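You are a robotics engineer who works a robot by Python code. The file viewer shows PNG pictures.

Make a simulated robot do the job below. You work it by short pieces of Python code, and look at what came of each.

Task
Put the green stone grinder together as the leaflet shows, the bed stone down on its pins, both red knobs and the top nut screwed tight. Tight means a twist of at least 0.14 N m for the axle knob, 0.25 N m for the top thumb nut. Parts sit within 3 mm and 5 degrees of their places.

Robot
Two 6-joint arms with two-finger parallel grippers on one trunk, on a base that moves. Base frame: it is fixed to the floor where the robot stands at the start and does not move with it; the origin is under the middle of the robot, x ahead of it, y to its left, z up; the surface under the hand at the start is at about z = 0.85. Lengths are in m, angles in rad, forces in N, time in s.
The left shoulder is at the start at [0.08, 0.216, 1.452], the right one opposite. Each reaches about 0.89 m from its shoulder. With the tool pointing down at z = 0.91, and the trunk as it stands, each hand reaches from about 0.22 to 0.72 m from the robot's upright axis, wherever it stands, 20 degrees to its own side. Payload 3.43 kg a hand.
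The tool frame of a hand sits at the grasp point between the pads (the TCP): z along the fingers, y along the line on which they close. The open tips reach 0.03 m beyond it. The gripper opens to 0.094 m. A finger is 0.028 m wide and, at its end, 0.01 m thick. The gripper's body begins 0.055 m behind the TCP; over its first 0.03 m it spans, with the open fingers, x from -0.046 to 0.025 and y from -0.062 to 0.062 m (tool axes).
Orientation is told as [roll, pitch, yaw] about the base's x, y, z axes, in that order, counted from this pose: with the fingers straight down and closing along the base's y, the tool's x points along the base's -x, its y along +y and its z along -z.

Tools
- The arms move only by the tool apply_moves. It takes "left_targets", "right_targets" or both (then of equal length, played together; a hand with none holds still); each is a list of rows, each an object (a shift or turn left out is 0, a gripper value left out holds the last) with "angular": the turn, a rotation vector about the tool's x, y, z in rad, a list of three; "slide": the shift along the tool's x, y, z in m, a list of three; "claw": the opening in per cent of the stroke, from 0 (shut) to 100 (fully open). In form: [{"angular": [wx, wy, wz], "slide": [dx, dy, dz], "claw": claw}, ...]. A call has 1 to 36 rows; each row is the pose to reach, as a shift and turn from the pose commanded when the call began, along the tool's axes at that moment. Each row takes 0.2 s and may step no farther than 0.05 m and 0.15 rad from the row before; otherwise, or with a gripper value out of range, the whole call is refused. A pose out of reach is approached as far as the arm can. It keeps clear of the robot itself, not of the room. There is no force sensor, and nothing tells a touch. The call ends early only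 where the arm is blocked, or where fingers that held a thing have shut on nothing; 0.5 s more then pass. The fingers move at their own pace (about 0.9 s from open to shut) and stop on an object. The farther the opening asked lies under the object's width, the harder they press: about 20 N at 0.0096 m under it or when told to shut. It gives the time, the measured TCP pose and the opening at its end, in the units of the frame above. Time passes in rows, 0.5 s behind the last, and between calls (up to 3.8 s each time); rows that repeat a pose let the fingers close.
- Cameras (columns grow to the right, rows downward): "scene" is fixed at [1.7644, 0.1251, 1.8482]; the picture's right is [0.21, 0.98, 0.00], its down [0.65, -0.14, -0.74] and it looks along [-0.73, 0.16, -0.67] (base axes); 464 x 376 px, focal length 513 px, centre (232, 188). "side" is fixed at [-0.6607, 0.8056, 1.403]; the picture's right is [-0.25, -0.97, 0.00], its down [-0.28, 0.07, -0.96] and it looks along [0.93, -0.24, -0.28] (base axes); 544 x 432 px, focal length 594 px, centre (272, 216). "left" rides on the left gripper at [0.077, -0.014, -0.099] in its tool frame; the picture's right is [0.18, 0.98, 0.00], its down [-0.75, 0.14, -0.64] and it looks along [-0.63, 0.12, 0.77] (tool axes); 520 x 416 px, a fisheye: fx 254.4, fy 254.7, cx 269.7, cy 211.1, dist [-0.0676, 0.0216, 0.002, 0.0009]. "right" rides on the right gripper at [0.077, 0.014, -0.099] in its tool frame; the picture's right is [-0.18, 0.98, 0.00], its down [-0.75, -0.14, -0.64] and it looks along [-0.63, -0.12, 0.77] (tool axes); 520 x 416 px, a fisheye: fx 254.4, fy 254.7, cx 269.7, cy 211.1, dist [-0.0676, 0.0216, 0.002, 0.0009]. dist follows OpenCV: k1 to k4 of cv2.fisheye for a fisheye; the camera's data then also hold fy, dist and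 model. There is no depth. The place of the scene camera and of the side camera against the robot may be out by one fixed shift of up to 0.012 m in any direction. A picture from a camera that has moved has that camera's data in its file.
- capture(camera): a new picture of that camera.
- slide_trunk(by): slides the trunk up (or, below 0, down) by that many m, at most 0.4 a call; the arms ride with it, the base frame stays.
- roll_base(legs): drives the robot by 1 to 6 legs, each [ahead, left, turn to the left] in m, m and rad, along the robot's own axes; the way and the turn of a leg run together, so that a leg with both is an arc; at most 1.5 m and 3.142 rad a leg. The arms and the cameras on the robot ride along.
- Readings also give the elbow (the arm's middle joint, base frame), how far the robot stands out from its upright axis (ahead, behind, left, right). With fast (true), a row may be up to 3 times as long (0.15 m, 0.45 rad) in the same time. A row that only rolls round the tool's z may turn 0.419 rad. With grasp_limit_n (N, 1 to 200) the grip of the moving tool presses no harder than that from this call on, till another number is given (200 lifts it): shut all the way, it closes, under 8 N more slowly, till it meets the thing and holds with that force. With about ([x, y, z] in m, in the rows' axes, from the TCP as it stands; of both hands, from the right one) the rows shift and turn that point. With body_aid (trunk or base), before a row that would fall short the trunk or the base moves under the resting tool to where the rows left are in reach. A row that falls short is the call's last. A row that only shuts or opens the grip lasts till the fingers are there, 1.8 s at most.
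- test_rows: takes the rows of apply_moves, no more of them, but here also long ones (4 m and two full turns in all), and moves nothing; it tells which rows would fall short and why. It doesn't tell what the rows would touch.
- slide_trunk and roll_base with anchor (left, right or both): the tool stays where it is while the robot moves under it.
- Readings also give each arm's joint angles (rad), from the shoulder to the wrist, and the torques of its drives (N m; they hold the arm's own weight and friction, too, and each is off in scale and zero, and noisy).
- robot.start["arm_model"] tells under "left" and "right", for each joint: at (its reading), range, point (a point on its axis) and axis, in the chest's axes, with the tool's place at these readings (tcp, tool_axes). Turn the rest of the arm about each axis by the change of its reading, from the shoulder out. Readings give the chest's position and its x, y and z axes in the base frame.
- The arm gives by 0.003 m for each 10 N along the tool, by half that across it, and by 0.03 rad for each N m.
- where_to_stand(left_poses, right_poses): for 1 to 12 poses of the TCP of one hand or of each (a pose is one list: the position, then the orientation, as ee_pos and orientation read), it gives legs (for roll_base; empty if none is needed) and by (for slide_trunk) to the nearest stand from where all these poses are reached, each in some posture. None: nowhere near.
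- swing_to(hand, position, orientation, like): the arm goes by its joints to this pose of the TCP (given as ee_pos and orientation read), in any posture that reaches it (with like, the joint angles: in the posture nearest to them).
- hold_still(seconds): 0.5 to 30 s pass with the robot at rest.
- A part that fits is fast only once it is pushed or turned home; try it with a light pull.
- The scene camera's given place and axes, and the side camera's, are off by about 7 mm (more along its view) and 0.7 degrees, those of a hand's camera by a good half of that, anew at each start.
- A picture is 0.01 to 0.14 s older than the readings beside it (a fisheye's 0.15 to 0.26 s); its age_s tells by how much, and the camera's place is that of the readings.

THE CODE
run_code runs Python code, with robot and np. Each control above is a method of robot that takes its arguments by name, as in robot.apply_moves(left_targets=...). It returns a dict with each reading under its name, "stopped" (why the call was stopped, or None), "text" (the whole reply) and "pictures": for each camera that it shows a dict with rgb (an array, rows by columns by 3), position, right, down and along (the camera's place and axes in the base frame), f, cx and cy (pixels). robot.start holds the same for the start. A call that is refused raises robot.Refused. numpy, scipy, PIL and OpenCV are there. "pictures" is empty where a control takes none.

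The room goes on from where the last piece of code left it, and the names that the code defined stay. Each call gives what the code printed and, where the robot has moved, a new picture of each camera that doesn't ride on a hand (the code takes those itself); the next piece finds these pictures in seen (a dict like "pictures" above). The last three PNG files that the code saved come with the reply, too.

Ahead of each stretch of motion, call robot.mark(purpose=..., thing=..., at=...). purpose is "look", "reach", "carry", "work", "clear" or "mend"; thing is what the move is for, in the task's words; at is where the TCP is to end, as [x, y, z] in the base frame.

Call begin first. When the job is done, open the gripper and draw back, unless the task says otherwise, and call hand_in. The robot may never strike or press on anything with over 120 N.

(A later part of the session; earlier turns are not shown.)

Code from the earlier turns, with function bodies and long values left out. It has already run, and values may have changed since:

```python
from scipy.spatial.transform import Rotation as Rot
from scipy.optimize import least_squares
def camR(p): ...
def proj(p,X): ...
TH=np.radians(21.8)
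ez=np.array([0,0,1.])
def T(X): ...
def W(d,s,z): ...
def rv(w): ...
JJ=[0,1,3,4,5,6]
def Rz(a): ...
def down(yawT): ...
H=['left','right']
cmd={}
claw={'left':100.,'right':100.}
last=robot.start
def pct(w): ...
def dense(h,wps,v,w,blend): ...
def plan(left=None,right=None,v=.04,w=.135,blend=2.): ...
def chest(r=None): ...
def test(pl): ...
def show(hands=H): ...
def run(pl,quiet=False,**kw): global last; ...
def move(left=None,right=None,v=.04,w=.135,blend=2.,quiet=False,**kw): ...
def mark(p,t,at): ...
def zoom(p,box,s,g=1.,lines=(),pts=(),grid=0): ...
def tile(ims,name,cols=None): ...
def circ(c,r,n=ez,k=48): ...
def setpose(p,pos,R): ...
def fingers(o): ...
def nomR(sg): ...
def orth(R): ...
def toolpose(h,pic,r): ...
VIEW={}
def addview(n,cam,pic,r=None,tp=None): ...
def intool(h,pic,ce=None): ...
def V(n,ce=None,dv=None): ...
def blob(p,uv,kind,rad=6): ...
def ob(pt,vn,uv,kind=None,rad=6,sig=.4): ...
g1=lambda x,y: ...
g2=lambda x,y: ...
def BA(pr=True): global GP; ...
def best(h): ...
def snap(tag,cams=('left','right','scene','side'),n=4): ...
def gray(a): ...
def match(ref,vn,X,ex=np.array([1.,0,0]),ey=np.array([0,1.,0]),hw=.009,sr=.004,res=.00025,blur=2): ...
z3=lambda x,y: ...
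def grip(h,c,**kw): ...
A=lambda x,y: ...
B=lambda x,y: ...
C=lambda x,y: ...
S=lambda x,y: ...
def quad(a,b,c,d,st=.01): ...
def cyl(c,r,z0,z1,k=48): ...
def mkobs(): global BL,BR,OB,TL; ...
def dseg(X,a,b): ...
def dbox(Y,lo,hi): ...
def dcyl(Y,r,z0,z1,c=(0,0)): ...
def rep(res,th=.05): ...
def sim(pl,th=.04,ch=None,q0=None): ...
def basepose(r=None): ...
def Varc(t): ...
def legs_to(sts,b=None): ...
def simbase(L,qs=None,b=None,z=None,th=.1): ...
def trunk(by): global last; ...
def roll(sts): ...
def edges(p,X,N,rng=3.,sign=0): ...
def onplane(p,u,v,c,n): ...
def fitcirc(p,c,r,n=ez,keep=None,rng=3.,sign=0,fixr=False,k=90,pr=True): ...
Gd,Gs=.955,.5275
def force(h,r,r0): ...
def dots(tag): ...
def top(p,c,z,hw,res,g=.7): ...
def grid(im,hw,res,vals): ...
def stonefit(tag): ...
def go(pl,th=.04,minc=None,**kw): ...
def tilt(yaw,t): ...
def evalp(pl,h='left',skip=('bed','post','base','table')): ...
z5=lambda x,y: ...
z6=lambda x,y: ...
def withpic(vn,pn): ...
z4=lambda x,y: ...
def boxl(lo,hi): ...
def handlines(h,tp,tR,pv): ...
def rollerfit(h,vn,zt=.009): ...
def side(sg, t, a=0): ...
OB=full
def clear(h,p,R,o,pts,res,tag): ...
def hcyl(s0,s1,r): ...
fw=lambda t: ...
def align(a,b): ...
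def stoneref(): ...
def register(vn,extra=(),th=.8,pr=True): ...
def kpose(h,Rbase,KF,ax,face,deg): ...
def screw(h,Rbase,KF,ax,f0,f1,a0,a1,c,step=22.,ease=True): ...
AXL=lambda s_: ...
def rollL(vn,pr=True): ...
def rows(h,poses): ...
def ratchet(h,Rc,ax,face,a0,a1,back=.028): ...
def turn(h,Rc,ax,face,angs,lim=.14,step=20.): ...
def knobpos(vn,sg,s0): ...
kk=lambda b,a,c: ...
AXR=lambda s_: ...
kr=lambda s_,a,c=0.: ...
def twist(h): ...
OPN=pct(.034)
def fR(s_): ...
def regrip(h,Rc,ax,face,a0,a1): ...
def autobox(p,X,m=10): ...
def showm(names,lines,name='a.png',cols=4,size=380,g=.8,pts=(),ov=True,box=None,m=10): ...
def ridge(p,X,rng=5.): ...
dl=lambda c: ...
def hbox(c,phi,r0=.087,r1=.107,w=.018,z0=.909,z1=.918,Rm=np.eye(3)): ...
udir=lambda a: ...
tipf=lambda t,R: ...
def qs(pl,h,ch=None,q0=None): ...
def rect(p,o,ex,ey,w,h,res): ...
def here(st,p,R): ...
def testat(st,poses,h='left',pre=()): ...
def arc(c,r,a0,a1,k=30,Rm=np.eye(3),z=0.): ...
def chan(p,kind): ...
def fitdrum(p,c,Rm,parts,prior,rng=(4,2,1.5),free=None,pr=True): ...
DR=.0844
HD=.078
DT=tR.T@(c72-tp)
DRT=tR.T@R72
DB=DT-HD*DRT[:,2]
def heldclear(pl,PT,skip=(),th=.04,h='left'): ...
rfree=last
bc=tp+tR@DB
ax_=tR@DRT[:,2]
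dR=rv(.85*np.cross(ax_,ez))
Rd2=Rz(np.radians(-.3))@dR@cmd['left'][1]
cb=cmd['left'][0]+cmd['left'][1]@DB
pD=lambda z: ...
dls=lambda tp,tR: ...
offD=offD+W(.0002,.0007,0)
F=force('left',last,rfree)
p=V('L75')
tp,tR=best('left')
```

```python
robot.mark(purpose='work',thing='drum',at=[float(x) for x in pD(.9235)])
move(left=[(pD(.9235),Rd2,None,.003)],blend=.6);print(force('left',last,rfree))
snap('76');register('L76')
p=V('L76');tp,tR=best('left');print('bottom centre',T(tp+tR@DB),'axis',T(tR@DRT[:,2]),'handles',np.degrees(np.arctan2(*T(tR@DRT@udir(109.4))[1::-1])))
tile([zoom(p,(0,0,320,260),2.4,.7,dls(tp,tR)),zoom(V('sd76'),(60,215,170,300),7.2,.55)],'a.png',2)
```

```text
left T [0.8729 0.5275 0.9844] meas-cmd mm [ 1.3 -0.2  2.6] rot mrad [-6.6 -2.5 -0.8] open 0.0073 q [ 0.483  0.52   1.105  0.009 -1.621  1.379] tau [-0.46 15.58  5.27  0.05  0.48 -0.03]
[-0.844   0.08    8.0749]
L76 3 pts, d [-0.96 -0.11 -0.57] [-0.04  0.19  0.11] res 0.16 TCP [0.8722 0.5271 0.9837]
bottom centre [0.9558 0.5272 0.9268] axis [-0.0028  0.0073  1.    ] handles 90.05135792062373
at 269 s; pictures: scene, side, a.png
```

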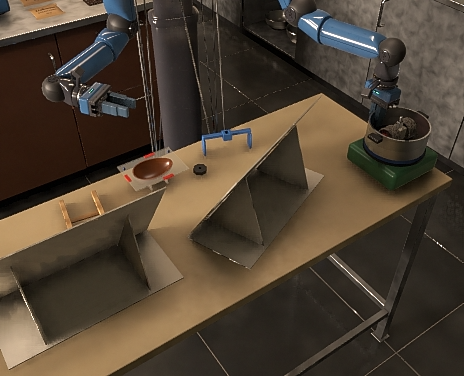

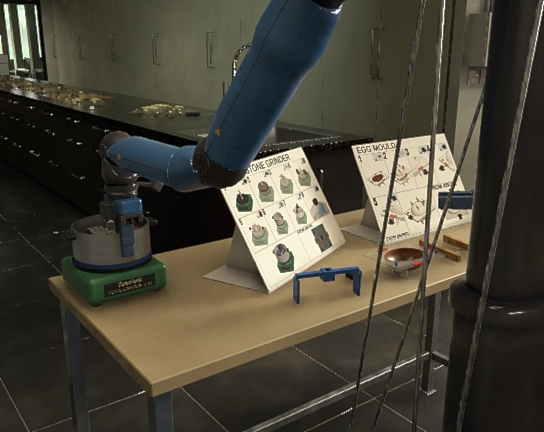

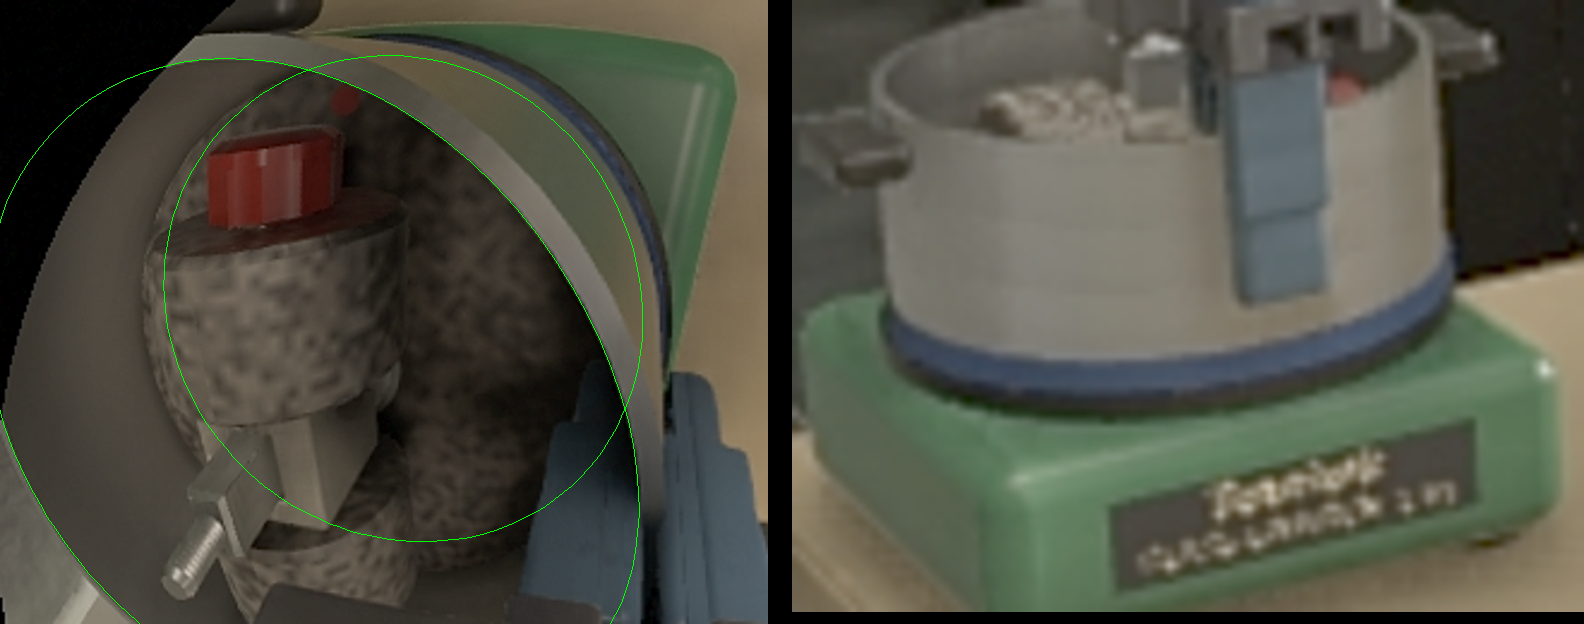

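```python
def obox(c,Rm,lo,hi):
    P=lambda x,y,z:c+Rm@np.array([x,y,z]);(x0,y0,z0),(x1,y1,z1)=lo,hi
    return [np.array([P(x0,y0,z),P(x1,y0,z),P(x1,y1,z),P(x0,y1,z),P(x0,y0,z)]) for z in (z0,z1)]+[np.array([P(x,y,z0),P(x,y,z1)]) for x in (x0,x1) for y in (y0,y1)]
def dens(L,k=8): return [np.vstack([np.linspace(a,b,k) for a,b in zip(l[:-1],l[1:])]) for l in L]
BG=dict(bx=.014,by=.016,bh=.02,L=.075,w=.007,z0=-.002,z1=-.012,t=.005,bw=.012,H=.064)
def brl(c,Rm,g=None):
    g=g or BG
    return dens(obox(c,Rm,(-g['bx'],-g['by'],-g['bh']),(g['bx'],g['by'],0))+sum([obox(c,Rm,(sg*g['bx'],-g['w'],g['z1']),(sg*g['L'],g['w'],g['z0']))+obox(c,Rm,(sg*(g['L']-g['t']),-g['bw'],-g['H']),(sg*g['L'],g['bw'],g['z1'])) for sg in(1,-1)],[]))
BC=W(.612,.164,.914);BRm=Rz(TH+np.radians(92));X=np.vstack(brl(BC,BRm));seenp=[]
for n in VIEW:
    if VIEW[n]['cam'] in H:
        p=V(n);uv=proj(p,X);c=(X-p['position'])@camR(p)
        fr=np.mean((uv[:,0]>5)&(uv[:,0]<515)&(uv[:,1]>2)&(uv[:,1]<250)&(c[:,2]>0))
        if fr>.6 and np.linalg.norm(p['position']-BC)<.6: print(n,round(fr,2),np.round(T(p['position']),2),round(np.linalg.norm(p['position']-BC),2),np.round(uv.mean(0)))
```

```text
L7 1.0 [0.46 0.58 1.12] 0.49 [ 57. 230.]
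L8 1.0 [0.46 0.58 1.12] 0.49 [ 57. 229.]
L8b 1.0 [0.46 0.58 1.12] 0.49 [ 57. 229.]
R9 0.92 [0.62 0.36 1.03] 0.23 [ 89. 206.]
R12 0.93 [0.61 0.36 1.03] 0.23 [ 91. 205.]
L13 1.0 [0.46 0.58 1.12] 0.49 [ 57. 229.]
R13 1.0 [0.41 0.24 1.18] 0.34 [434. 189.]
L31 1.0 [1.07 0.25 1.13] 0.51 [ 44. 132.]
L31b 1.0 [1.07 0.25 1.13] 0.51 [ 44. 132.]
L36 0.66 [1.08 0.3  1.19] 0.55 [13. 77.]
R69 1.0 [ 0.45 -0.18  1.14] 0.45 [200. 185.]
R72 1.0 [ 0.45 -0.18  1.14] 0.45 [199. 185.]
R73 1.0 [ 0.45 -0.18  1.14] 0.45 [199. 185.]
R74 1.0 [ 0.45 -0.18  1.14] 0.45 [199. 185.]
R75 1.0 [ 0.45 -0.18  1.14] 0.45 [199. 185.]
R76 1.0 [ 0.45 -0.18  1.14] 0.45 [199. 185.]
at 269 s; pictures: none, as the robot has not moved
```

```python
BV=['R9','R13','R76','L31','sd68','sc68']
showm(BV,brl(BC,BRm),'a.png',cols=3,size=500,m=6)
showm(BV,brl(BC,BRm),'b.png',cols=3,size=500,m=6,ov=False)
```

```text
at 269 s; pictures: a.png, b.png
```

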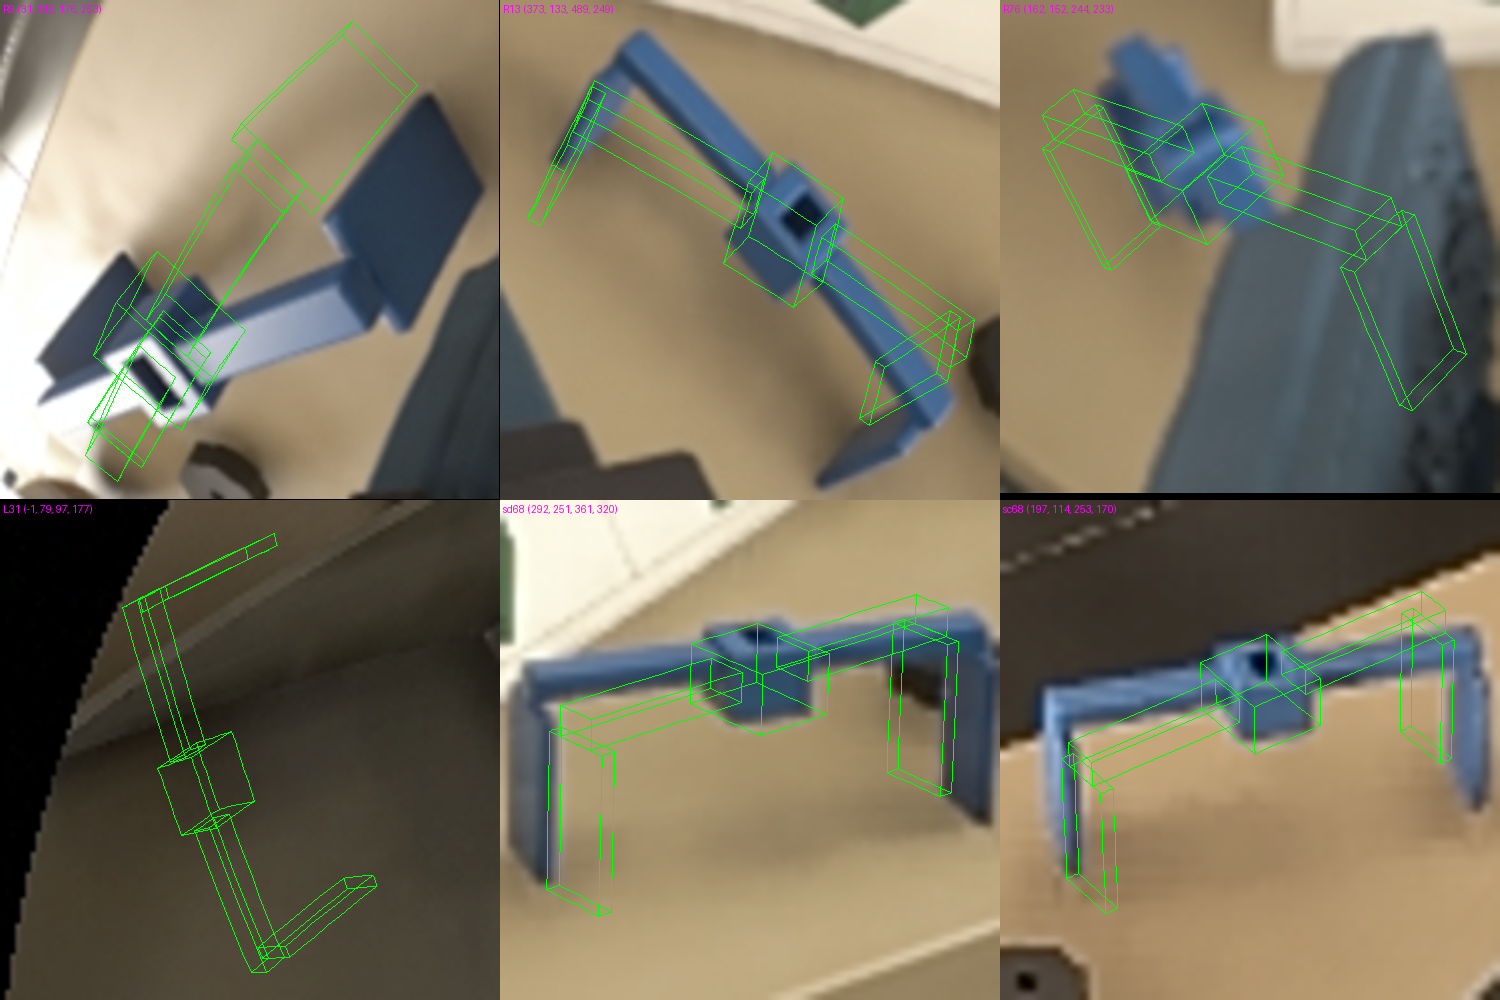

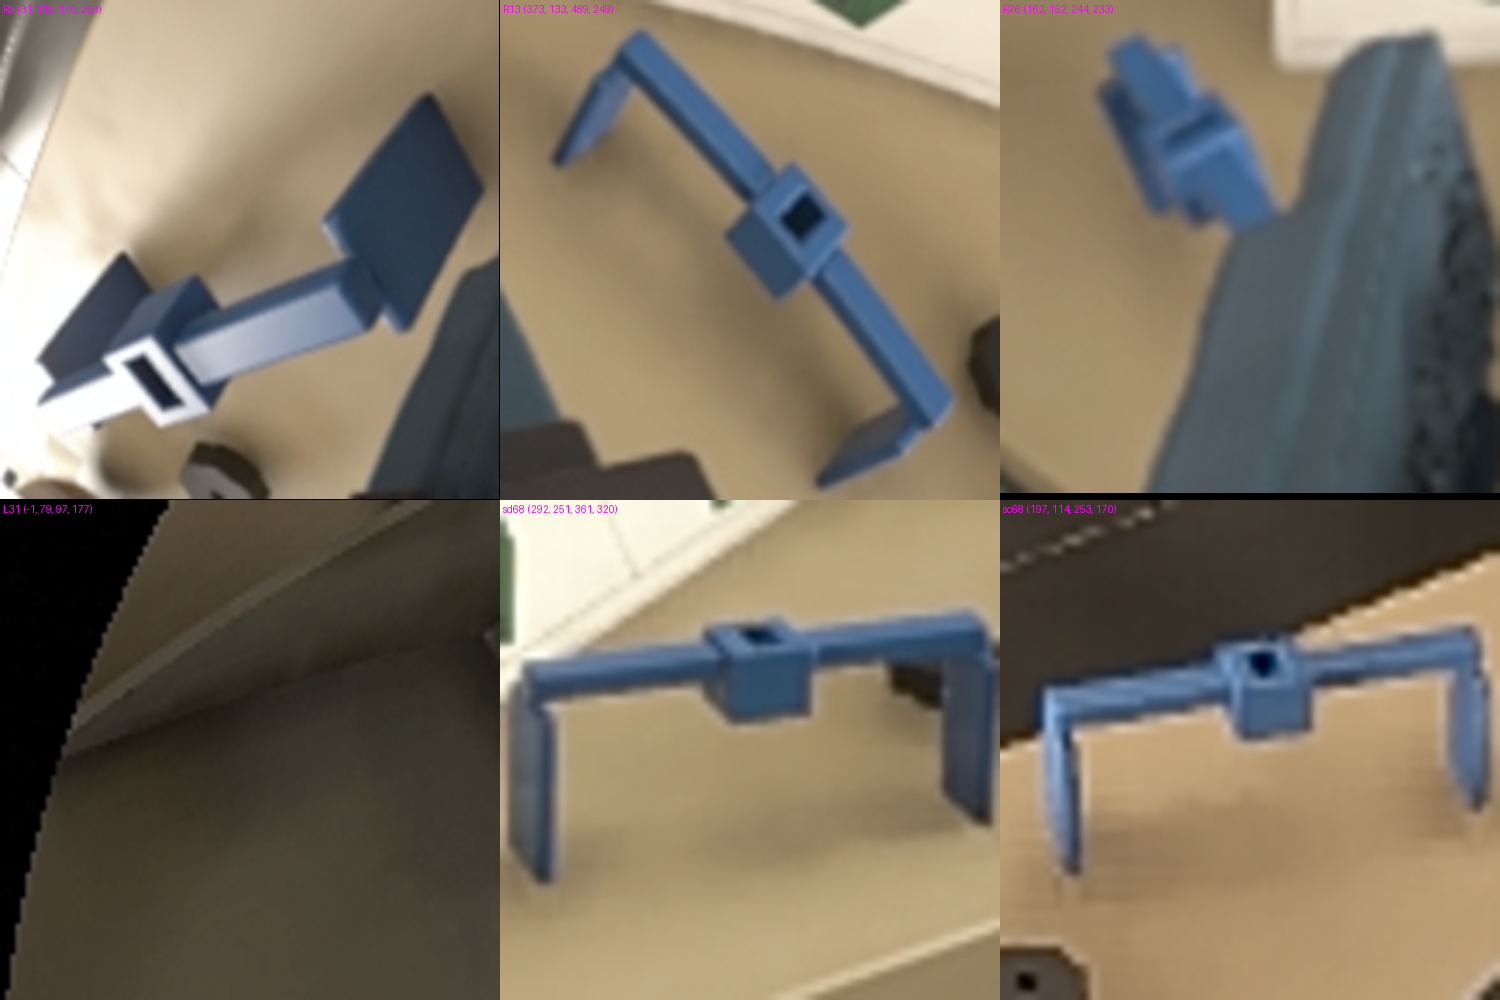

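```python
def uvz(box,size,x,y): s=size/(box[2]-box[0]);return np.array([box[0]+x/s,box[1]+y/s])
b9=(31,119,175,263);b13=(373,133,489,249)
keys=['bx','by','bh','L','w','z0','bw','H']
obsB=[('R9',lambda g:(-g['bx'],g['by'],0),(103,358)),('R9',lambda g:(g['bx'],g['by'],0),(153,338)),('R9',lambda g:(g['bx'],-g['by'],0),(213,410)),('R9',lambda g:(-g['bx'],-g['by'],0),(163,428)),
 ('R9',lambda g:(g['bx'],g['by'],-g['bh']),(197,275)),('R9',lambda g:(g['L'],g['w'],g['z0']),(338,280)),('R9',lambda g:(g['L'],-g['w'],g['z0']),(368,333)),('R9',lambda g:(g['L'],g['bw'],-g['H']),(430,93)),('R9',lambda g:(g['L'],-g['bw'],-g['H']),(485,187)),
 ('R13',lambda g:(g['bx'],-g['by'],0),(293,162)),('R13',lambda g:(-g['bx'],-g['by'],0),(348,225)),('R13',lambda g:(-g['bx'],g['by'],0),(310,268)),('R13',lambda g:(g['bx'],g['by'],0),(253,207)),
 ('R13',lambda g:(g['bx'],g['by'],-g['bh']),(224,236)),('R13',lambda g:(-g['bx'],g['by'],-g['bh']),(278,299)),('R13',lambda g:(g['L'],-g['w'],g['z0']),(140,29)),('R13',lambda g:(-g['L'],-g['w'],g['z0']),(455,400)),('R13',lambda g:(g['L'],g['bw'],-g['H']),(52,163)),('R13',lambda g:(-g['L'],g['bw'],-g['H']),(320,490))]
def fB(x):
    g=dict(BG,**dict(zip(keys,x[4:12])));Rm=Rz(TH+x[3]);c=W(*x[:3])
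    return np.r_[np.concatenate([proj(V(n),c+Rm@np.array(f_(g))+(x[12:15] if n=='R13' else 0))[0]-uvz({'R9':b9,'R13':b13}[n],500,*q) for n,f_,q in obsB])/.5,x[12:15]/.001]
s=least_squares(fB,np.r_[.612,.164,.914,np.radians(75),[BG[k] for k in keys],0,0,0],loss='soft_l1',x_scale=1e-3)
BG.update(dict(zip(keys,map(float,s.x[4:12]))));BC=W(*s.x[:3]);BRm=Rz(TH+s.x[3]);print(s.x[:3],np.degrees(s.x[3]),{k:round(v,4) for k,v in BG.items()},np.round(s.fun*.5,1))
showm(['R9','R13','R76','sd68','sc68'],brl(BC,BRm),'a.png',cols=3,size=500,m=6)
```

```text
[0.6153 0.1614 0.9147] 70.88097247344473 {'bx': 0.0131, 'by': 0.0123, 'bh': 0.023, 'L': 0.0754, 'w': 0.0066, 'z0': -0.0026, 'z1': -0.012, 't': 0.005, 'bw': 0.0149, 'H': 0.0684} [ 0.3 -0.  -0.3 -0.5 -0.6  0.2 -1.  -0.6 -0.2  0.1 -0.2  0.5  1.2 -0.3  1.2 -0.1  0.1  0.4 -0.1 -0.2 -0.  -0.2 -0.   0.7 -0.  -0.4  0.1  0.3 -0.
  0.2  0.1  0.5  0.2 -1.8 -0.1  0.6  0.8 -0.8 -1.5  0.4 -0.1]
at 269 s; pictures: a.png
```

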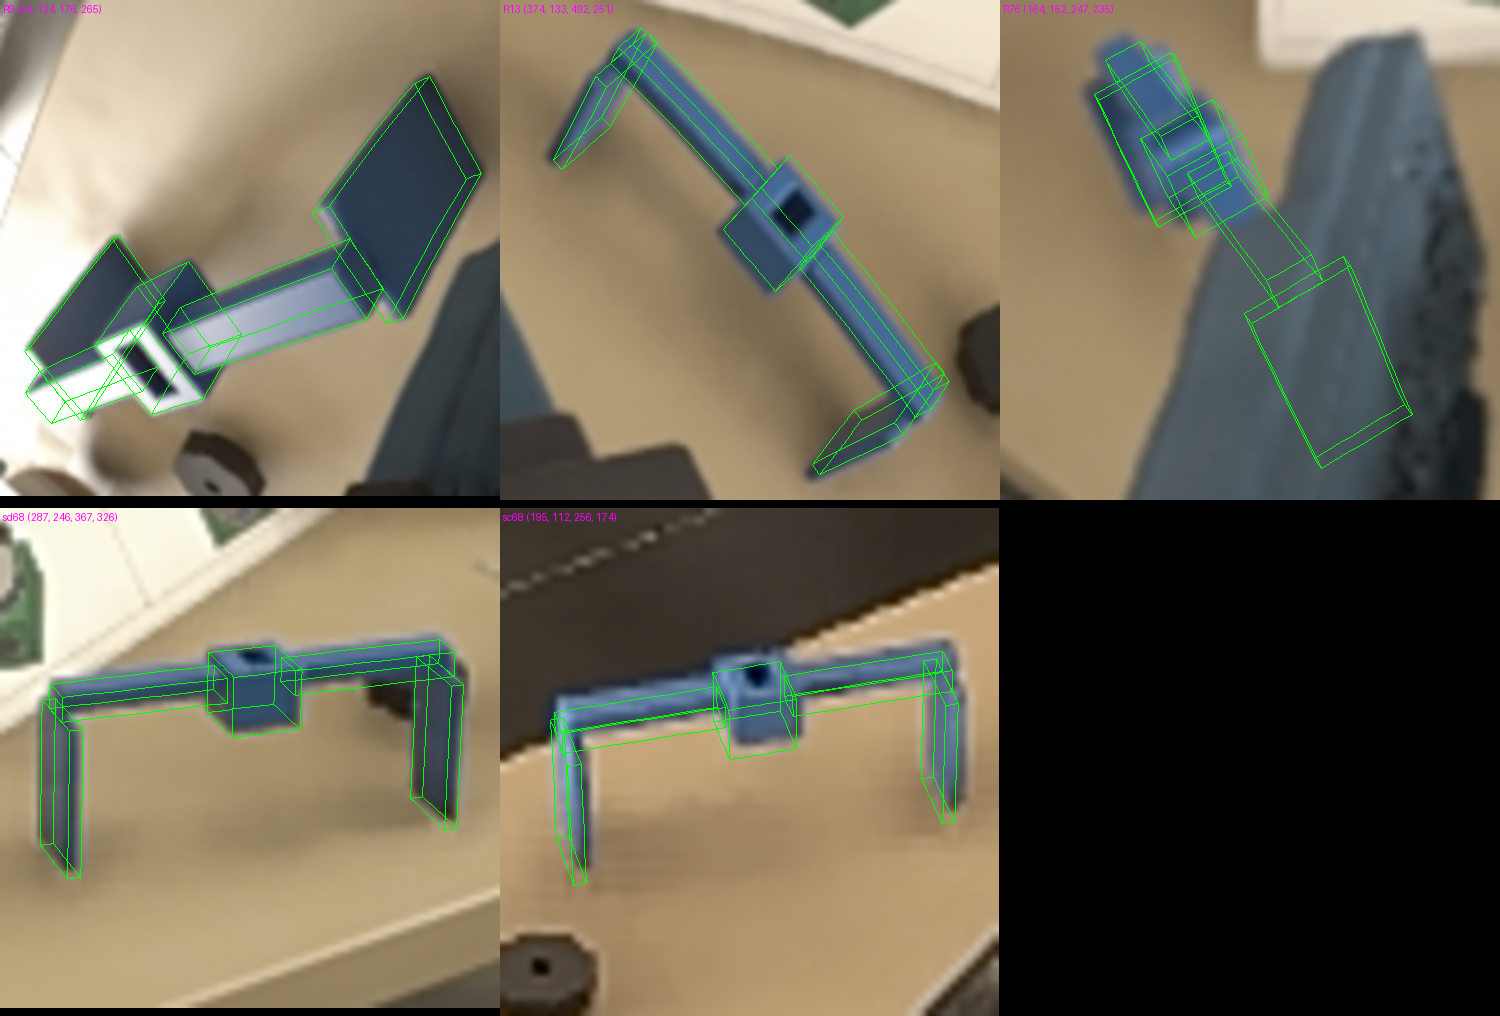

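```python
OB['drum']=np.vstack([circ(W(.9555,Gs,z),DR,ez,120) for z in (.935,.95,.965,.98,.995,1.007)]+hbox(W(.9555,Gs,.079),90))
BC=BC+ez*.0015;OB['bridge']=np.vstack(brl(BC,BRm))
OB['nut']=np.vstack([circ(W(.661,.037,z),.02) for z in (.852,.865)])
pc_,Rc_=cmd['left'];OB_=pct(.040);RB=down(71);claw['left']=OPN
pl=plan(left=[(pc_+ez*.085,Rc_,OPN,.025),(W(.70,.46,1.055),down(84),OB_,.045),(W(.625,.31,1.01),down(76),OB_,.045),(BC+ez*.066,RB,OB_,.04),(BC+ez*.052,RB,OB_,.012),(BC+ez*.05,RB,OB_,.002)]);claw['left']=0.
pl['left']=[(pc_+ez*.002,Rc_,OPN)]*3+pl['left']
if go(pl,.06):
    robot.mark(purpose='clear',thing='drum',at=[float(x) for x in pc_+ez*.085]);print([np.round(T(x[0]),3) for x in pl['left']])
```

```text
sim left 23 rows, end q [-0.49  0.06  1.7   0.   -1.77  2.03] worst margin -0.04 row 11 err 0.0000 dq 0.17
clearances: [(('left', 'finger', 'bed'), (0.01, 2)), (('left', 'finger', 'drum'), (0.016, 0)), (('left', 'finger', 'bridge'), (0.021, 22)), (('left', 'finger', 'rollerL'), (0.022, 2)), (('left', 'finger', 'rollerR'), (0.022, 2)), (('left', 'finger', 'base'), (0.027, 2)), (('left', 'body', 'post'), (0.028, 0)), (('left', 'body', 'drum'), (0.032, 2)), (('left', 'finger', 'hub'), (0.034, 0)), (('left', 'finger', 'post'), (0.042, 0)), (('left', 'body', 'rollerL'), (0.044, 2)), (('left', 'body', 'rollerR'), (0.044, 2)), (('left', 'finger', 'knobR'), (0.051, 0)), (('left', 'body', 'hub'), (0.052, 0))]
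left hand would fall short: row 11, 12, 13 (row 11: joint 5 at its end (1 is at the shoulder); short by 0.034 m and 0.017 rad; another posture of the arm reaches the last pose; with body_aid the robot looks for a place from which the rows are in reach)
at 269 s; pictures: scene, side
```

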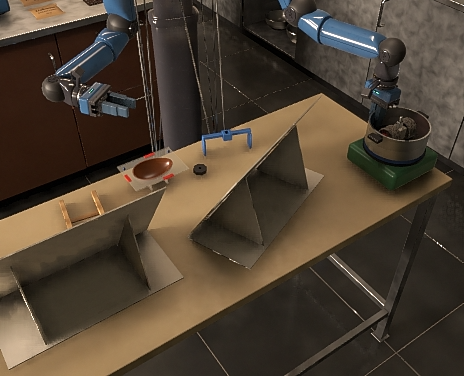

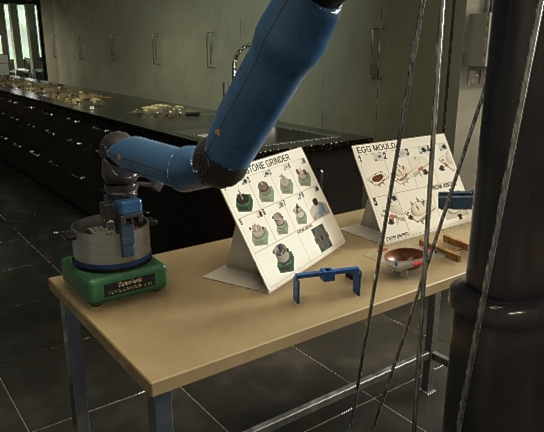

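```python
claw['left']=OPN
pl=plan(left=[(pc_+ez*.078,Rc_,OPN,.025),(W(.82,.508,1.06),down(88),OB_,.04),(W(.70,.45,1.025),down(84),OB_,.045),(W(.63,.31,1.0),down(76),OB_,.045),(BC+ez*.066,RB,OB_,.04),(BC+ez*.052,RB,OB_,.012),(BC+ez*.05,RB,OB_,.002)]);claw['left']=0.
if go(pl,.03):
    robot.mark(purpose='clear',thing='drum',at=[float(x) for x in pc_+ez*.078])
    grip('left',OPN,quiet=True)
    robot.mark(purpose='reach',thing='blue scraper bridge',at=[float(x) for x in BC+ez*.0215])
    run(pl);rfree=last;snap('77')
    p=V('L77');tile([zoom(p,(160,0,380,250),4,.8,brl(BC,BRm)),zoom(p,(160,0,380,250),4,.8)],'a.png')
```

```text
sim left 20 rows, end q [-0.49  0.06  1.7   0.   -1.77  2.03] worst margin 0.03 row 7 err 0.0000 dq 0.15
clearances: [(('left', 'finger', 'bed'), (0.014, 0)), (('left', 'finger', 'drum'), (0.016, 0)), (('left', 'finger', 'bridge'), (0.021, 19)), (('left', 'finger', 'rollerR'), (0.022, 0)), (('left', 'finger', 'rollerL'), (0.023, 0))]
every row is in reach
left T [0.6149 0.1586 0.967 ] meas-cmd mm [-0.5 -2.8  0.8] rot mrad [1.3 3.8 3.3] open 0.0397 q [-0.497  0.066  1.7    0.002 -1.772  2.035] tau [-0.26  9.19  6.66  0.07  0.11  0.02]
at 275 s; pictures: scene, side, a.png
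```

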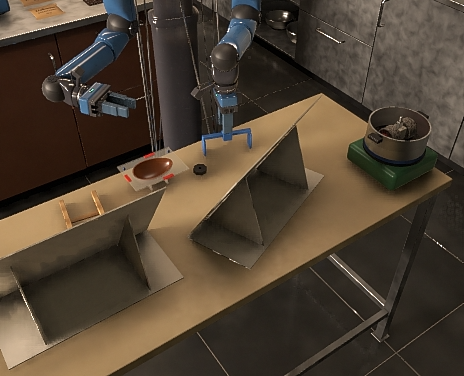

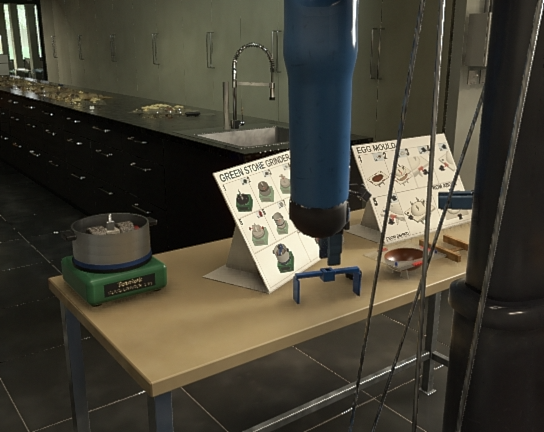

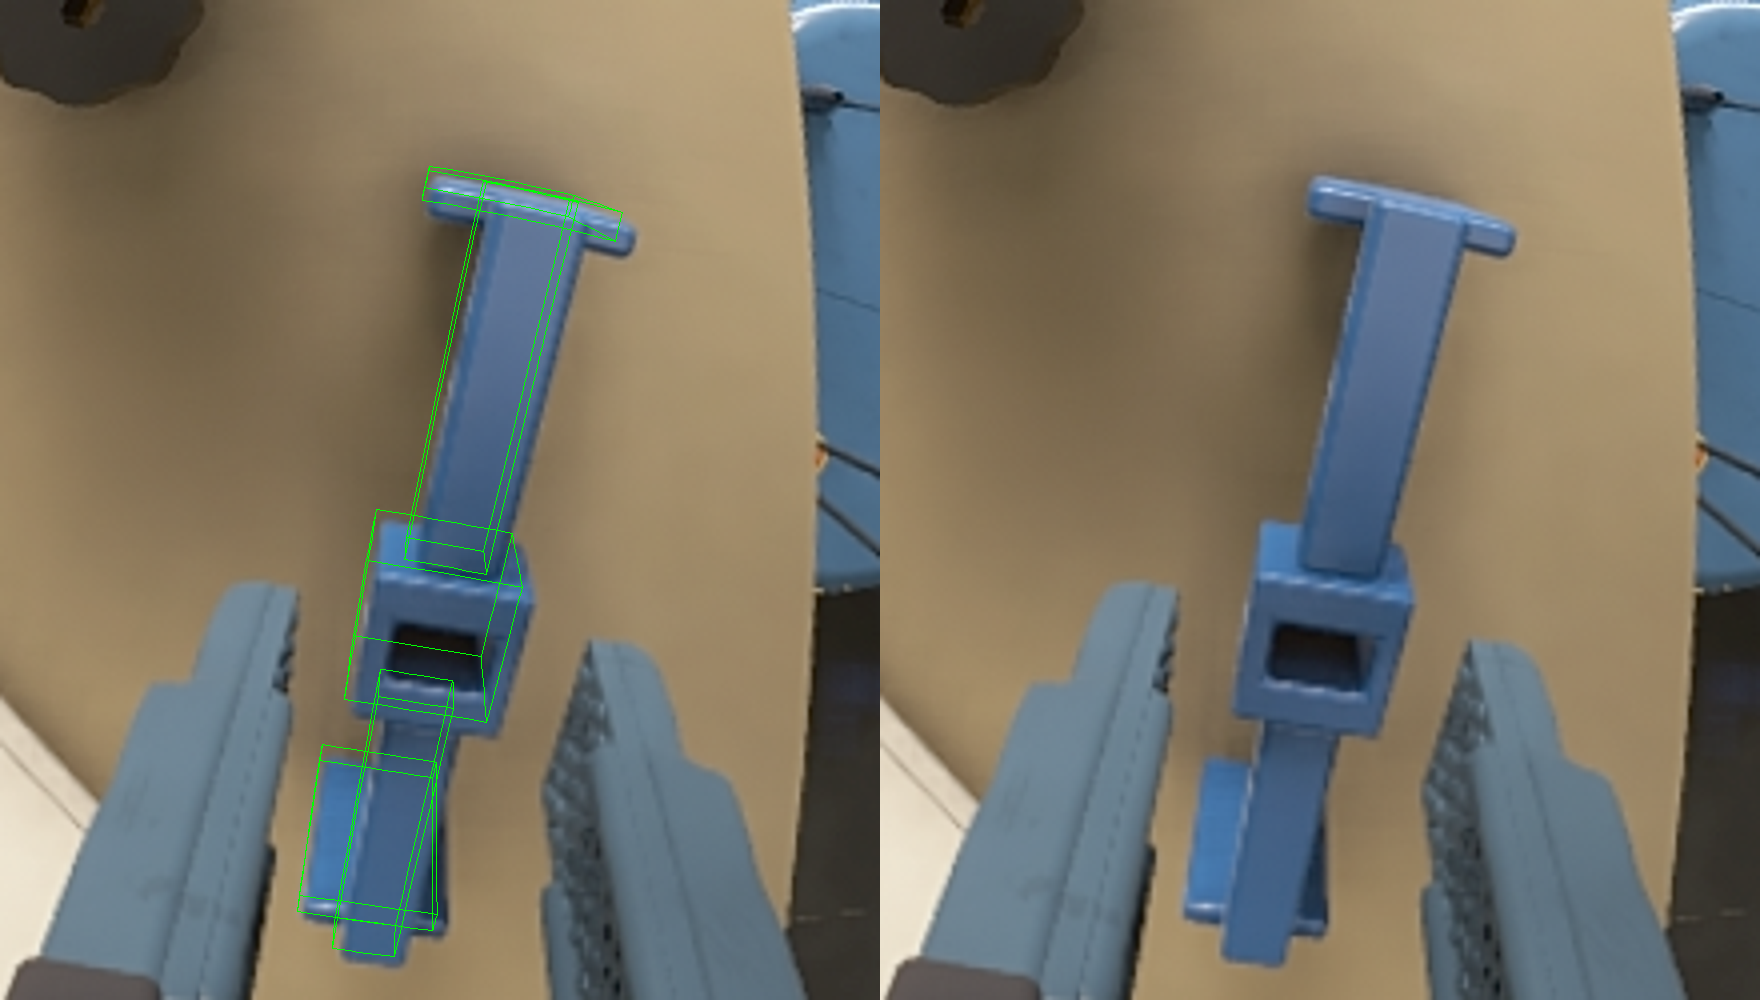

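```python
BG.update(sx=.0055,sy=.0085,t=.004,H=.0665,bh=.022)
def BE(g):
    L,w,z0,z1,bx,by,bw,H_,t,bh=[g[k] for k in 'L w z0 z1 bx by bw H t bh'.split()]
    return {'barR':((-.066,w,z0),(-.028,w,z0),(0,1,0)),'barL':((-.064,-w,z1),(-.03,-w,z1),(0,-1,0)),'nblade':((-L,-.012,z1),(-L,.012,z1),(-1,0,0)),
     'blkR':((-.01,by,0),(.01,by,0),(0,1,0)),'blkL':((-.01,-by,0),(.01,-by,0),(0,-1,0)),'blkF1':((bx,-.0105,0),(bx,-.0085,0),(1,0,0)),'blkF2':((bx,.008,0),(bx,.0105,0),(1,0,0)),
     'blkB':((-bx,-.0105,-bh),(-bx,-.008,-bh),(0,0,-1)),'fbot':((L-t,-.012,-H_),(L-t,-.005,-H_),(0,0,-1)),'fL':((L-t,-bw,-.06),(L-t,-bw,-.02),(0,-1,0)),'fend':((L,-.004,z0),(L,.004,z0),(1,0,0)),
     'ftop':((L,-.013,z1),(L,-.009,z1),(0,0,1))}
def fitbr(p,c,Rm,prior,dims=(),use=None,rng=(5,2,1.5),dsig=.0006):
    x=np.zeros(6+len(dims));P=chan(p,'br');use=use or list(BE(BG))
    def mod(x):
        g=dict(BG,**{k:BG[k]+d for k,d in zip(dims,x[6:])});R=Rm@rv(x[3:6]);cc=c+Rm@x[:3];E=BE(g)
        return [(cc+np.linspace(E[k][0],E[k][1],6)@R.T,np.tile(R@E[k][2],(6,1))) for k in use],cc,R,g
    for rg in rng:
        O=[]
        for X,N in mod(x)[0]:
            uv,st=edges(P,X,N,rg,-1);tg=np.gradient(proj(p,X),axis=0);n=np.c_[-tg[:,1],tg[:,0]];O.append((uv,n/np.linalg.norm(n,axis=1)[:,None]))
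        res=lambda x:[((proj(p,X)-uv)*n).sum(1) for (X,N),(uv,n) in zip(mod(x)[0],O)]
        s=least_squares(lambda x:np.r_[np.concatenate(res(x))/.4,x[:6]/prior,x[6:]/dsig],x,loss='soft_l1',x_scale=1e-3);x=s.x
    _,cc,R,g=mod(x);print('shift',np.round(x[:6]*1e3,2),{k:round(float(g[k]),4) for k in dims},{k:round(float(np.median(r)),1) for k,r in zip(use,res(x))});return cc,R,g
p=V('L77')
c_,R_,g_=fitbr(p,BC,BRm,np.array([.01,.01,.0005,1e-4,1e-4,.05]),('L','w','bx','by','bw','bh','z0','z1'))
print(T(c_),np.degrees(np.arctan2(*T(R_[:,0])[1::-1])))
slot=lambda c,R,z=0:dens(obox(c,R,(-BG['sx'],-BG['sy'],z),(BG['sx'],BG['sy'],z))[:1])
tile([zoom(p,(200,30,340,250),4.5,.8,brl(c_,R_,g_)+slot(c_,R_)),zoom(p,(235,120,310,200),12,.8,brl(c_,R_,g_)[:6]+slot(c_,R_))],'a.png')
```

```text
shift [ 1.01  1.93  0.65 -0.    0.   -4.8 ] {'L': 0.0758, 'w': 0.0064, 'bx': 0.0142, 'by': 0.0125, 'bw': 0.0148, 'bh': 0.0182, 'z0': -0.0025, 'z1': -0.0124} {'barR': 0.0, 'barL': 0.1, 'nblade': 0.5, 'blkR': -0.1, 'blkL': -0.0, 'blkF1': -0.3, 'blkF2': 0.1, 'blkB': -0.1, 'fbot': 0.1, 'fL': 0.0, 'fend': 0.1, 'ftop': 0.0}
[0.6138 0.163  0.9169] 70.60570013127914
at 275 s; pictures: a.png
```

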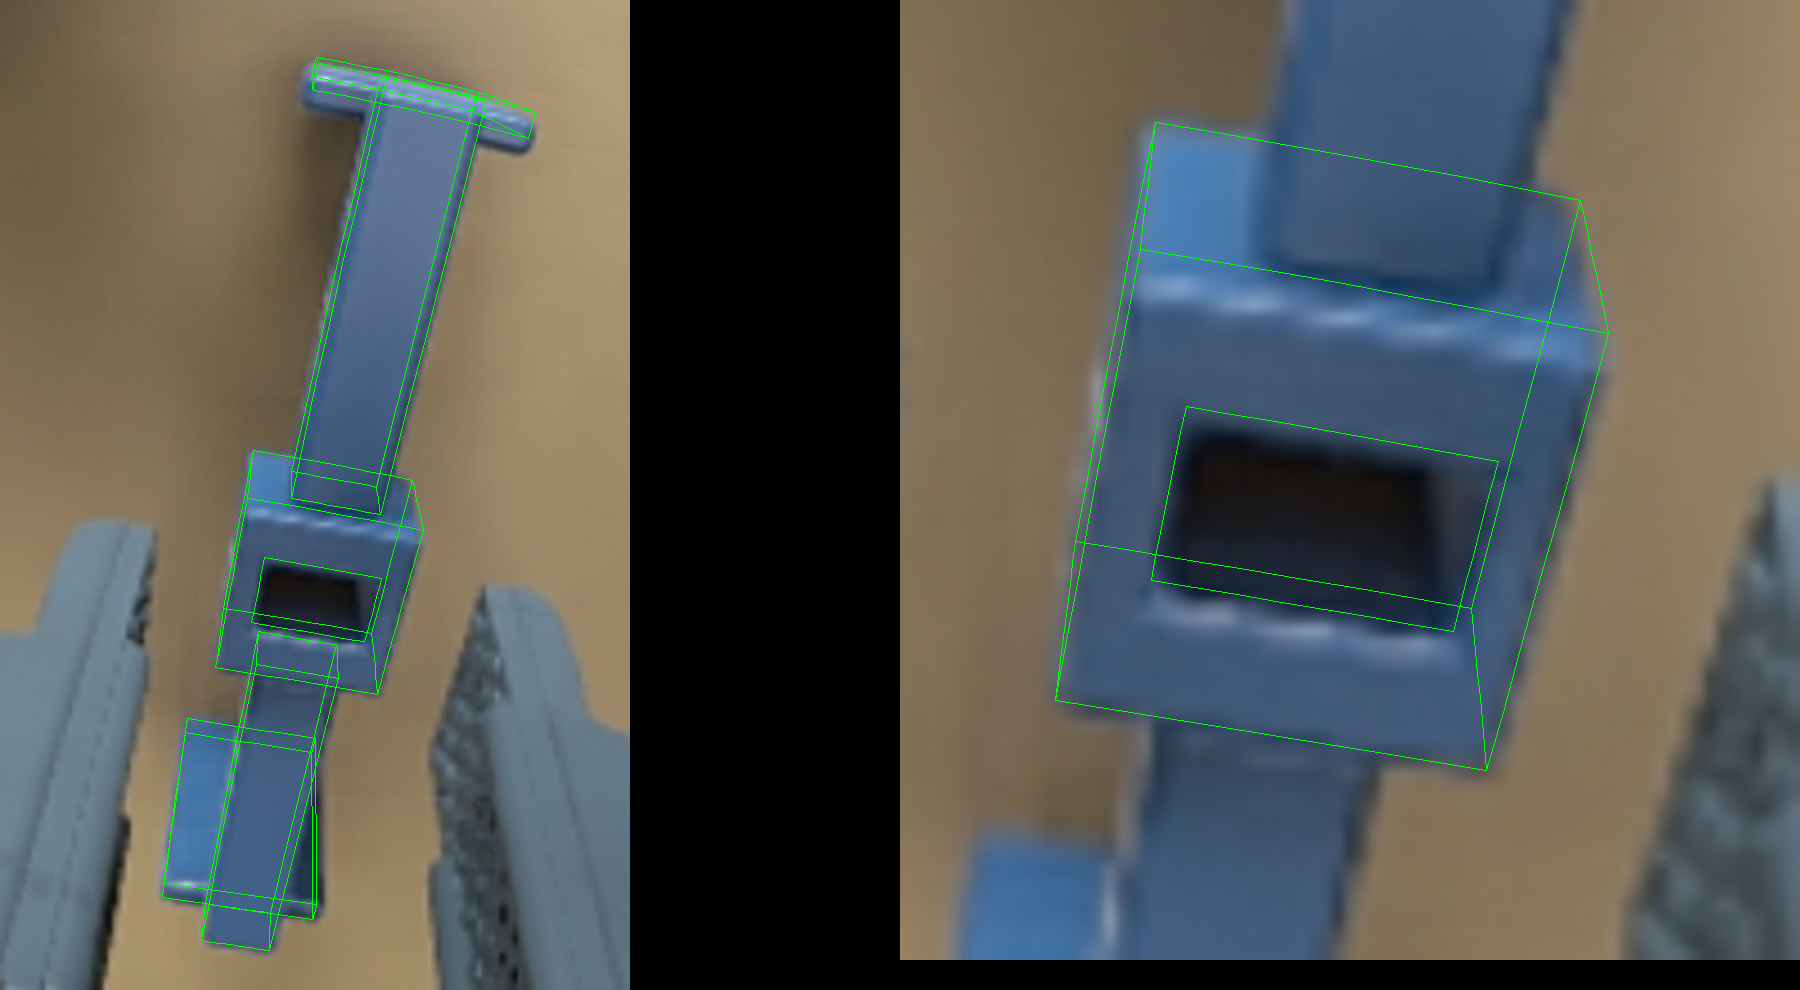

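```python
tp,tR=best('left');off=cmd['left'][0]-tp;dRo=cmd['left'][1]@tR.T;print(T(off),T(Rot.from_matrix(dRo).as_rotvec()))
BG.update(L=.0758,w=.0064,by=.0125,bw=.015);BC=c_;BRm=R_
RB=rv(.6*Rot.from_matrix(dRo).as_rotvec())@down(70.6);PB=BC+.0004*BRm[:,0]+ez*.0225+off*np.array([.7,.7,0])
move(left=[(PB+ez*.003,RB,None,.015),(PB,RB,None,.003)],blend=1.);rfree=last
snap('78',('left',));p=V('L78');tp,tR=best('left');print(T(tp))
c2,R2_,g2=fitbr(p,BC,BRm,np.array([.01,.01,.005,1e-4,1e-4,.05]),(),use=['barR','barL','nblade','blkR','blkL','fbot','fend'])
print(T(c2),'in tool',tR.T@(c2-tp))
tile([zoom(p,(200,30,340,270),4,.8,brl(c2,R2_)+slot(c2,R2_)),zoom(p,(230,130,320,220),10,.8,brl(c2,R2_)[:1]+slot(c2,R2_))],'a.png')
```

```text
[-0.0001  0.0027 -0.    ] [-0.0011 -0.0042 -0.0013]
left T [0.6145 0.1637 0.9393] meas-cmd mm [ 0.6 -1.5 -0.1] rot mrad [-6.4  0.8  1.1] open 0.0397 q [-0.489  0.047  1.639  0.002 -1.681  2.018] tau [-0.29  9.9   6.26  0.05  0.14  0.03]
[0.6149 0.164  0.9394]
shift [ 1.14 -0.91 -0.19 -0.    0.01  0.78] {} {'barR': 0.3, 'barL': -0.3, 'nblade': -0.0, 'blkR': 0.0, 'blkL': 0.1, 'fbot': 0.6, 'fend': -0.3}
[0.6151 0.1638 0.9167] in tool [ 0.0001 -0.0002  0.0227]
at 276 s; pictures: scene, side, a.png
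```

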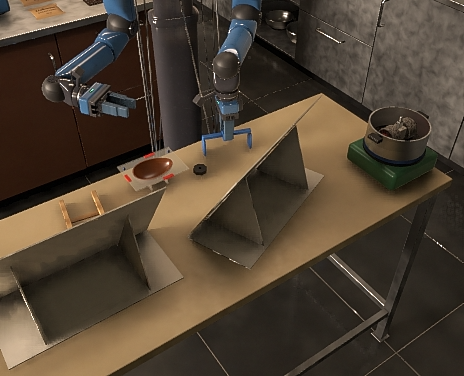

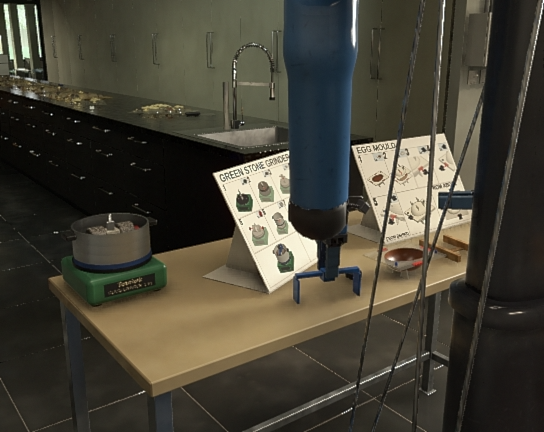

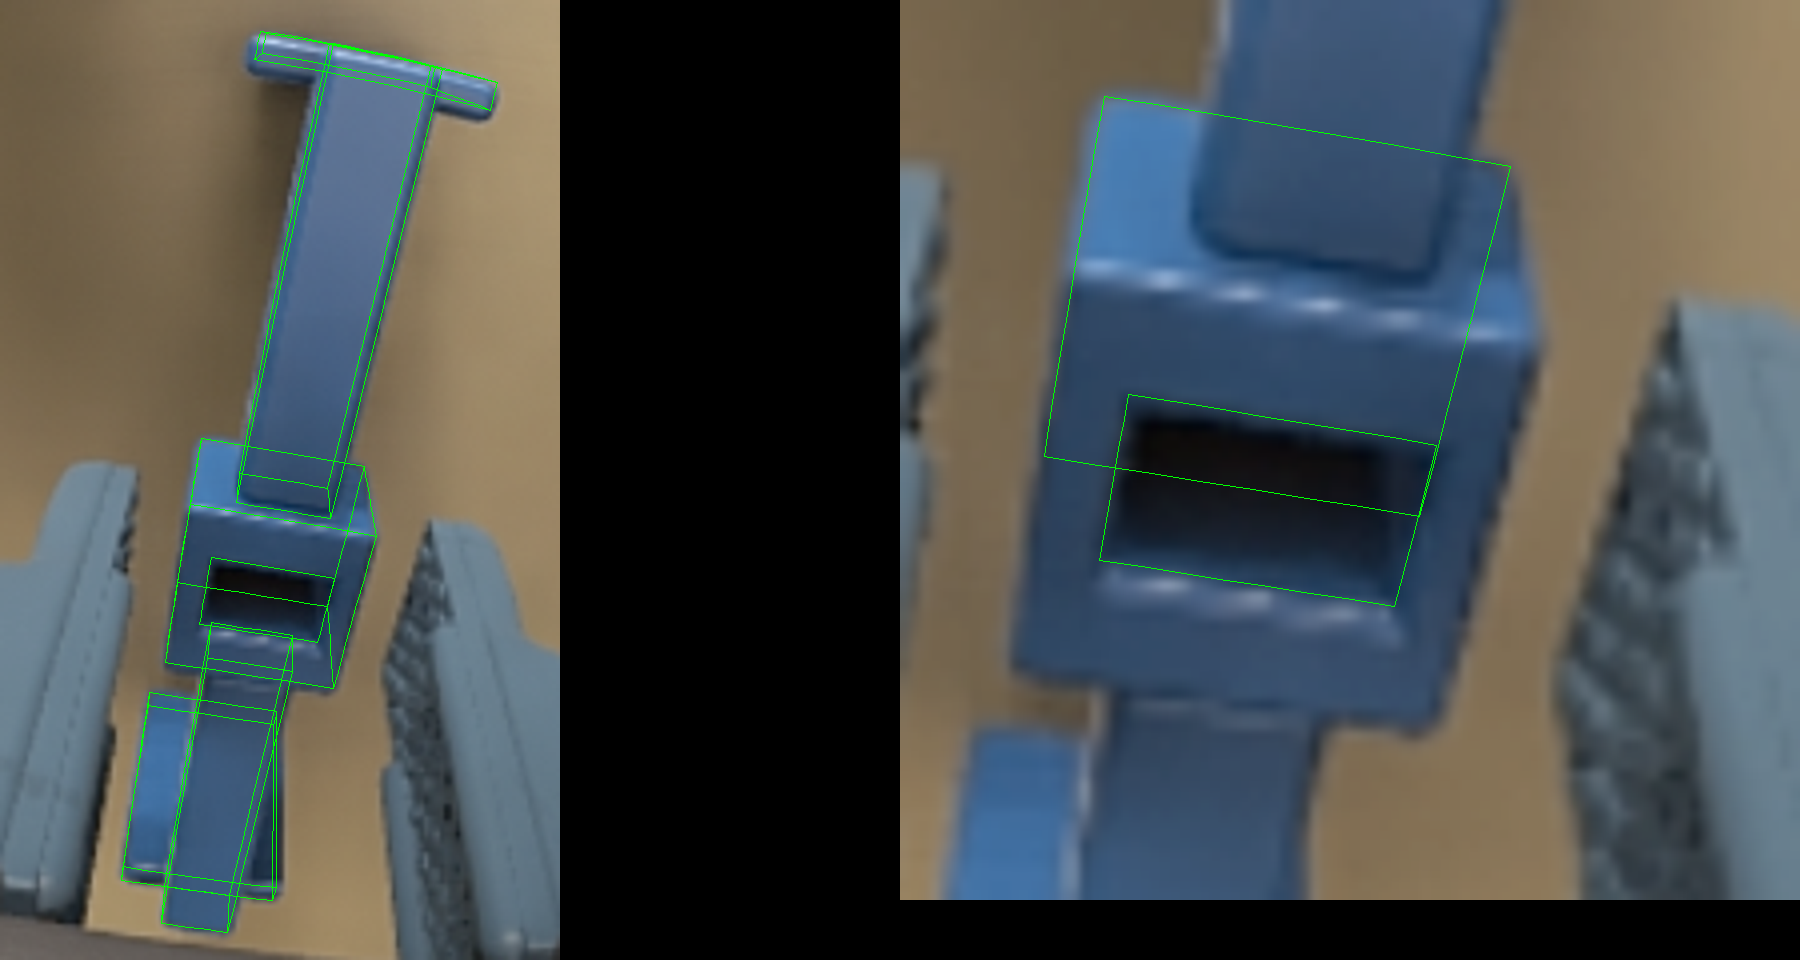

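```python
grip('left',0);print(force('left',last,rfree))
snap('79',('left',));p=V('L79');tp,tR=best('left')
UB=['barR','barL','nblade','fbot','fend']
c3,R3,_=fitbr(p,c2,R2_,np.array([.01,.01,.0005,1e-4,1e-4,.05]),(),use=UB)
BT=tR.T@(c3-tp);BRT=tR.T@R3;print(BT,BRT)
zoom(p,(200,30,340,270),4,.8,brl(c3,R3)+slot(c3,R3)).save('a.png')
OB.pop('bridge');BPTS=np.vstack(brl(BT,BRT))
Rb0=Rz(TH)@BRT.T;BB=BT-.022*BRT[:,2]
pB=lambda z:W(Gd,Gs+.0003,z+.001)-Rb0@BB
pl=plan(left=[(PB+ez*.03,RB,None,.02),(W(.64,.27,1.015),down(52),None,.04),(W(.71,.38,1.065),tipf(8,down(25)),None,.04),(W(.80,.45,1.11),tipf(10,down(5)),None,.035),(W(.91,.51,1.122),tipf(3,Rb0),None,.03),(pB(1.076),Rb0,None,.02),(pB(1.036),Rb0,None,.014),(pB(1.034),Rb0,None,.002)])
ok=go(pl,.08);heldclear(pl,BPTS,th=.08)
```

```text
left T [0.6147 0.1635 0.939 ] meas-cmd mm [ 0.8 -1.7 -0.4] rot mrad [-6.4  0.8  1.1] open 0.0251 q [-0.489  0.047  1.637  0.002 -1.681  2.018] tau [0.04 9.42 6.41 0.05 0.03 0.  ]
[ 0.1926 -0.7649 -0.5016]
shift [ 0.06 -0.09  0.39 -0.    0.   -2.02] {} {'barR': 0.2, 'barL': -0.4, 'nblade': 0.0, 'fbot': 0.6, 'fend': -0.2}
[ 0.     -0.0001  0.022 ] [[-1.     -0.0012  0.0034]
 [-0.0012  1.     -0.0031]
 [-0.0034 -0.0031 -1.    ]]
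sim left 25 rows, end q [ 0.46  0.83  0.84  0.   -1.68 -0.16] worst margin 0.01 row 12 err 0.0000 dq 0.22
clearances: [(('left', 'finger', 'post'), (0.022, 24)), (('left', 'finger', 'rollerL'), (0.046, 24)), (('left', 'finger', 'rollerR'), (0.046, 24)), (('left', 'finger', 'hub'), (0.059, 24)), (('left', 'finger', 'table'), (0.064, 0)), (('left', 'finger', 'knobR'), (0.072, 23)), (('left', 'finger', 'knobL'), (0.074, 24)), (('left', 'finger', 'drum'), (0.079, 24))]
every row is in reach
held [('leaf', 0.0547, 3), ('table', 0.0022, 0), ('post', 0.0091, 24), ('base', 0.0629, 24), ('bed', 0.0465, 24), ('hub', 0.045, 24), ('rollerL', 0.0318, 24), ('rollerR', 0.0317, 24), ('knobL', 0.0481, 15), ('knobR', 0.0595, 24), ('drum', 0.0066, 21), ('nut', 0.0579, 0)]
at 277 s; pictures: scene, side, a.png
```

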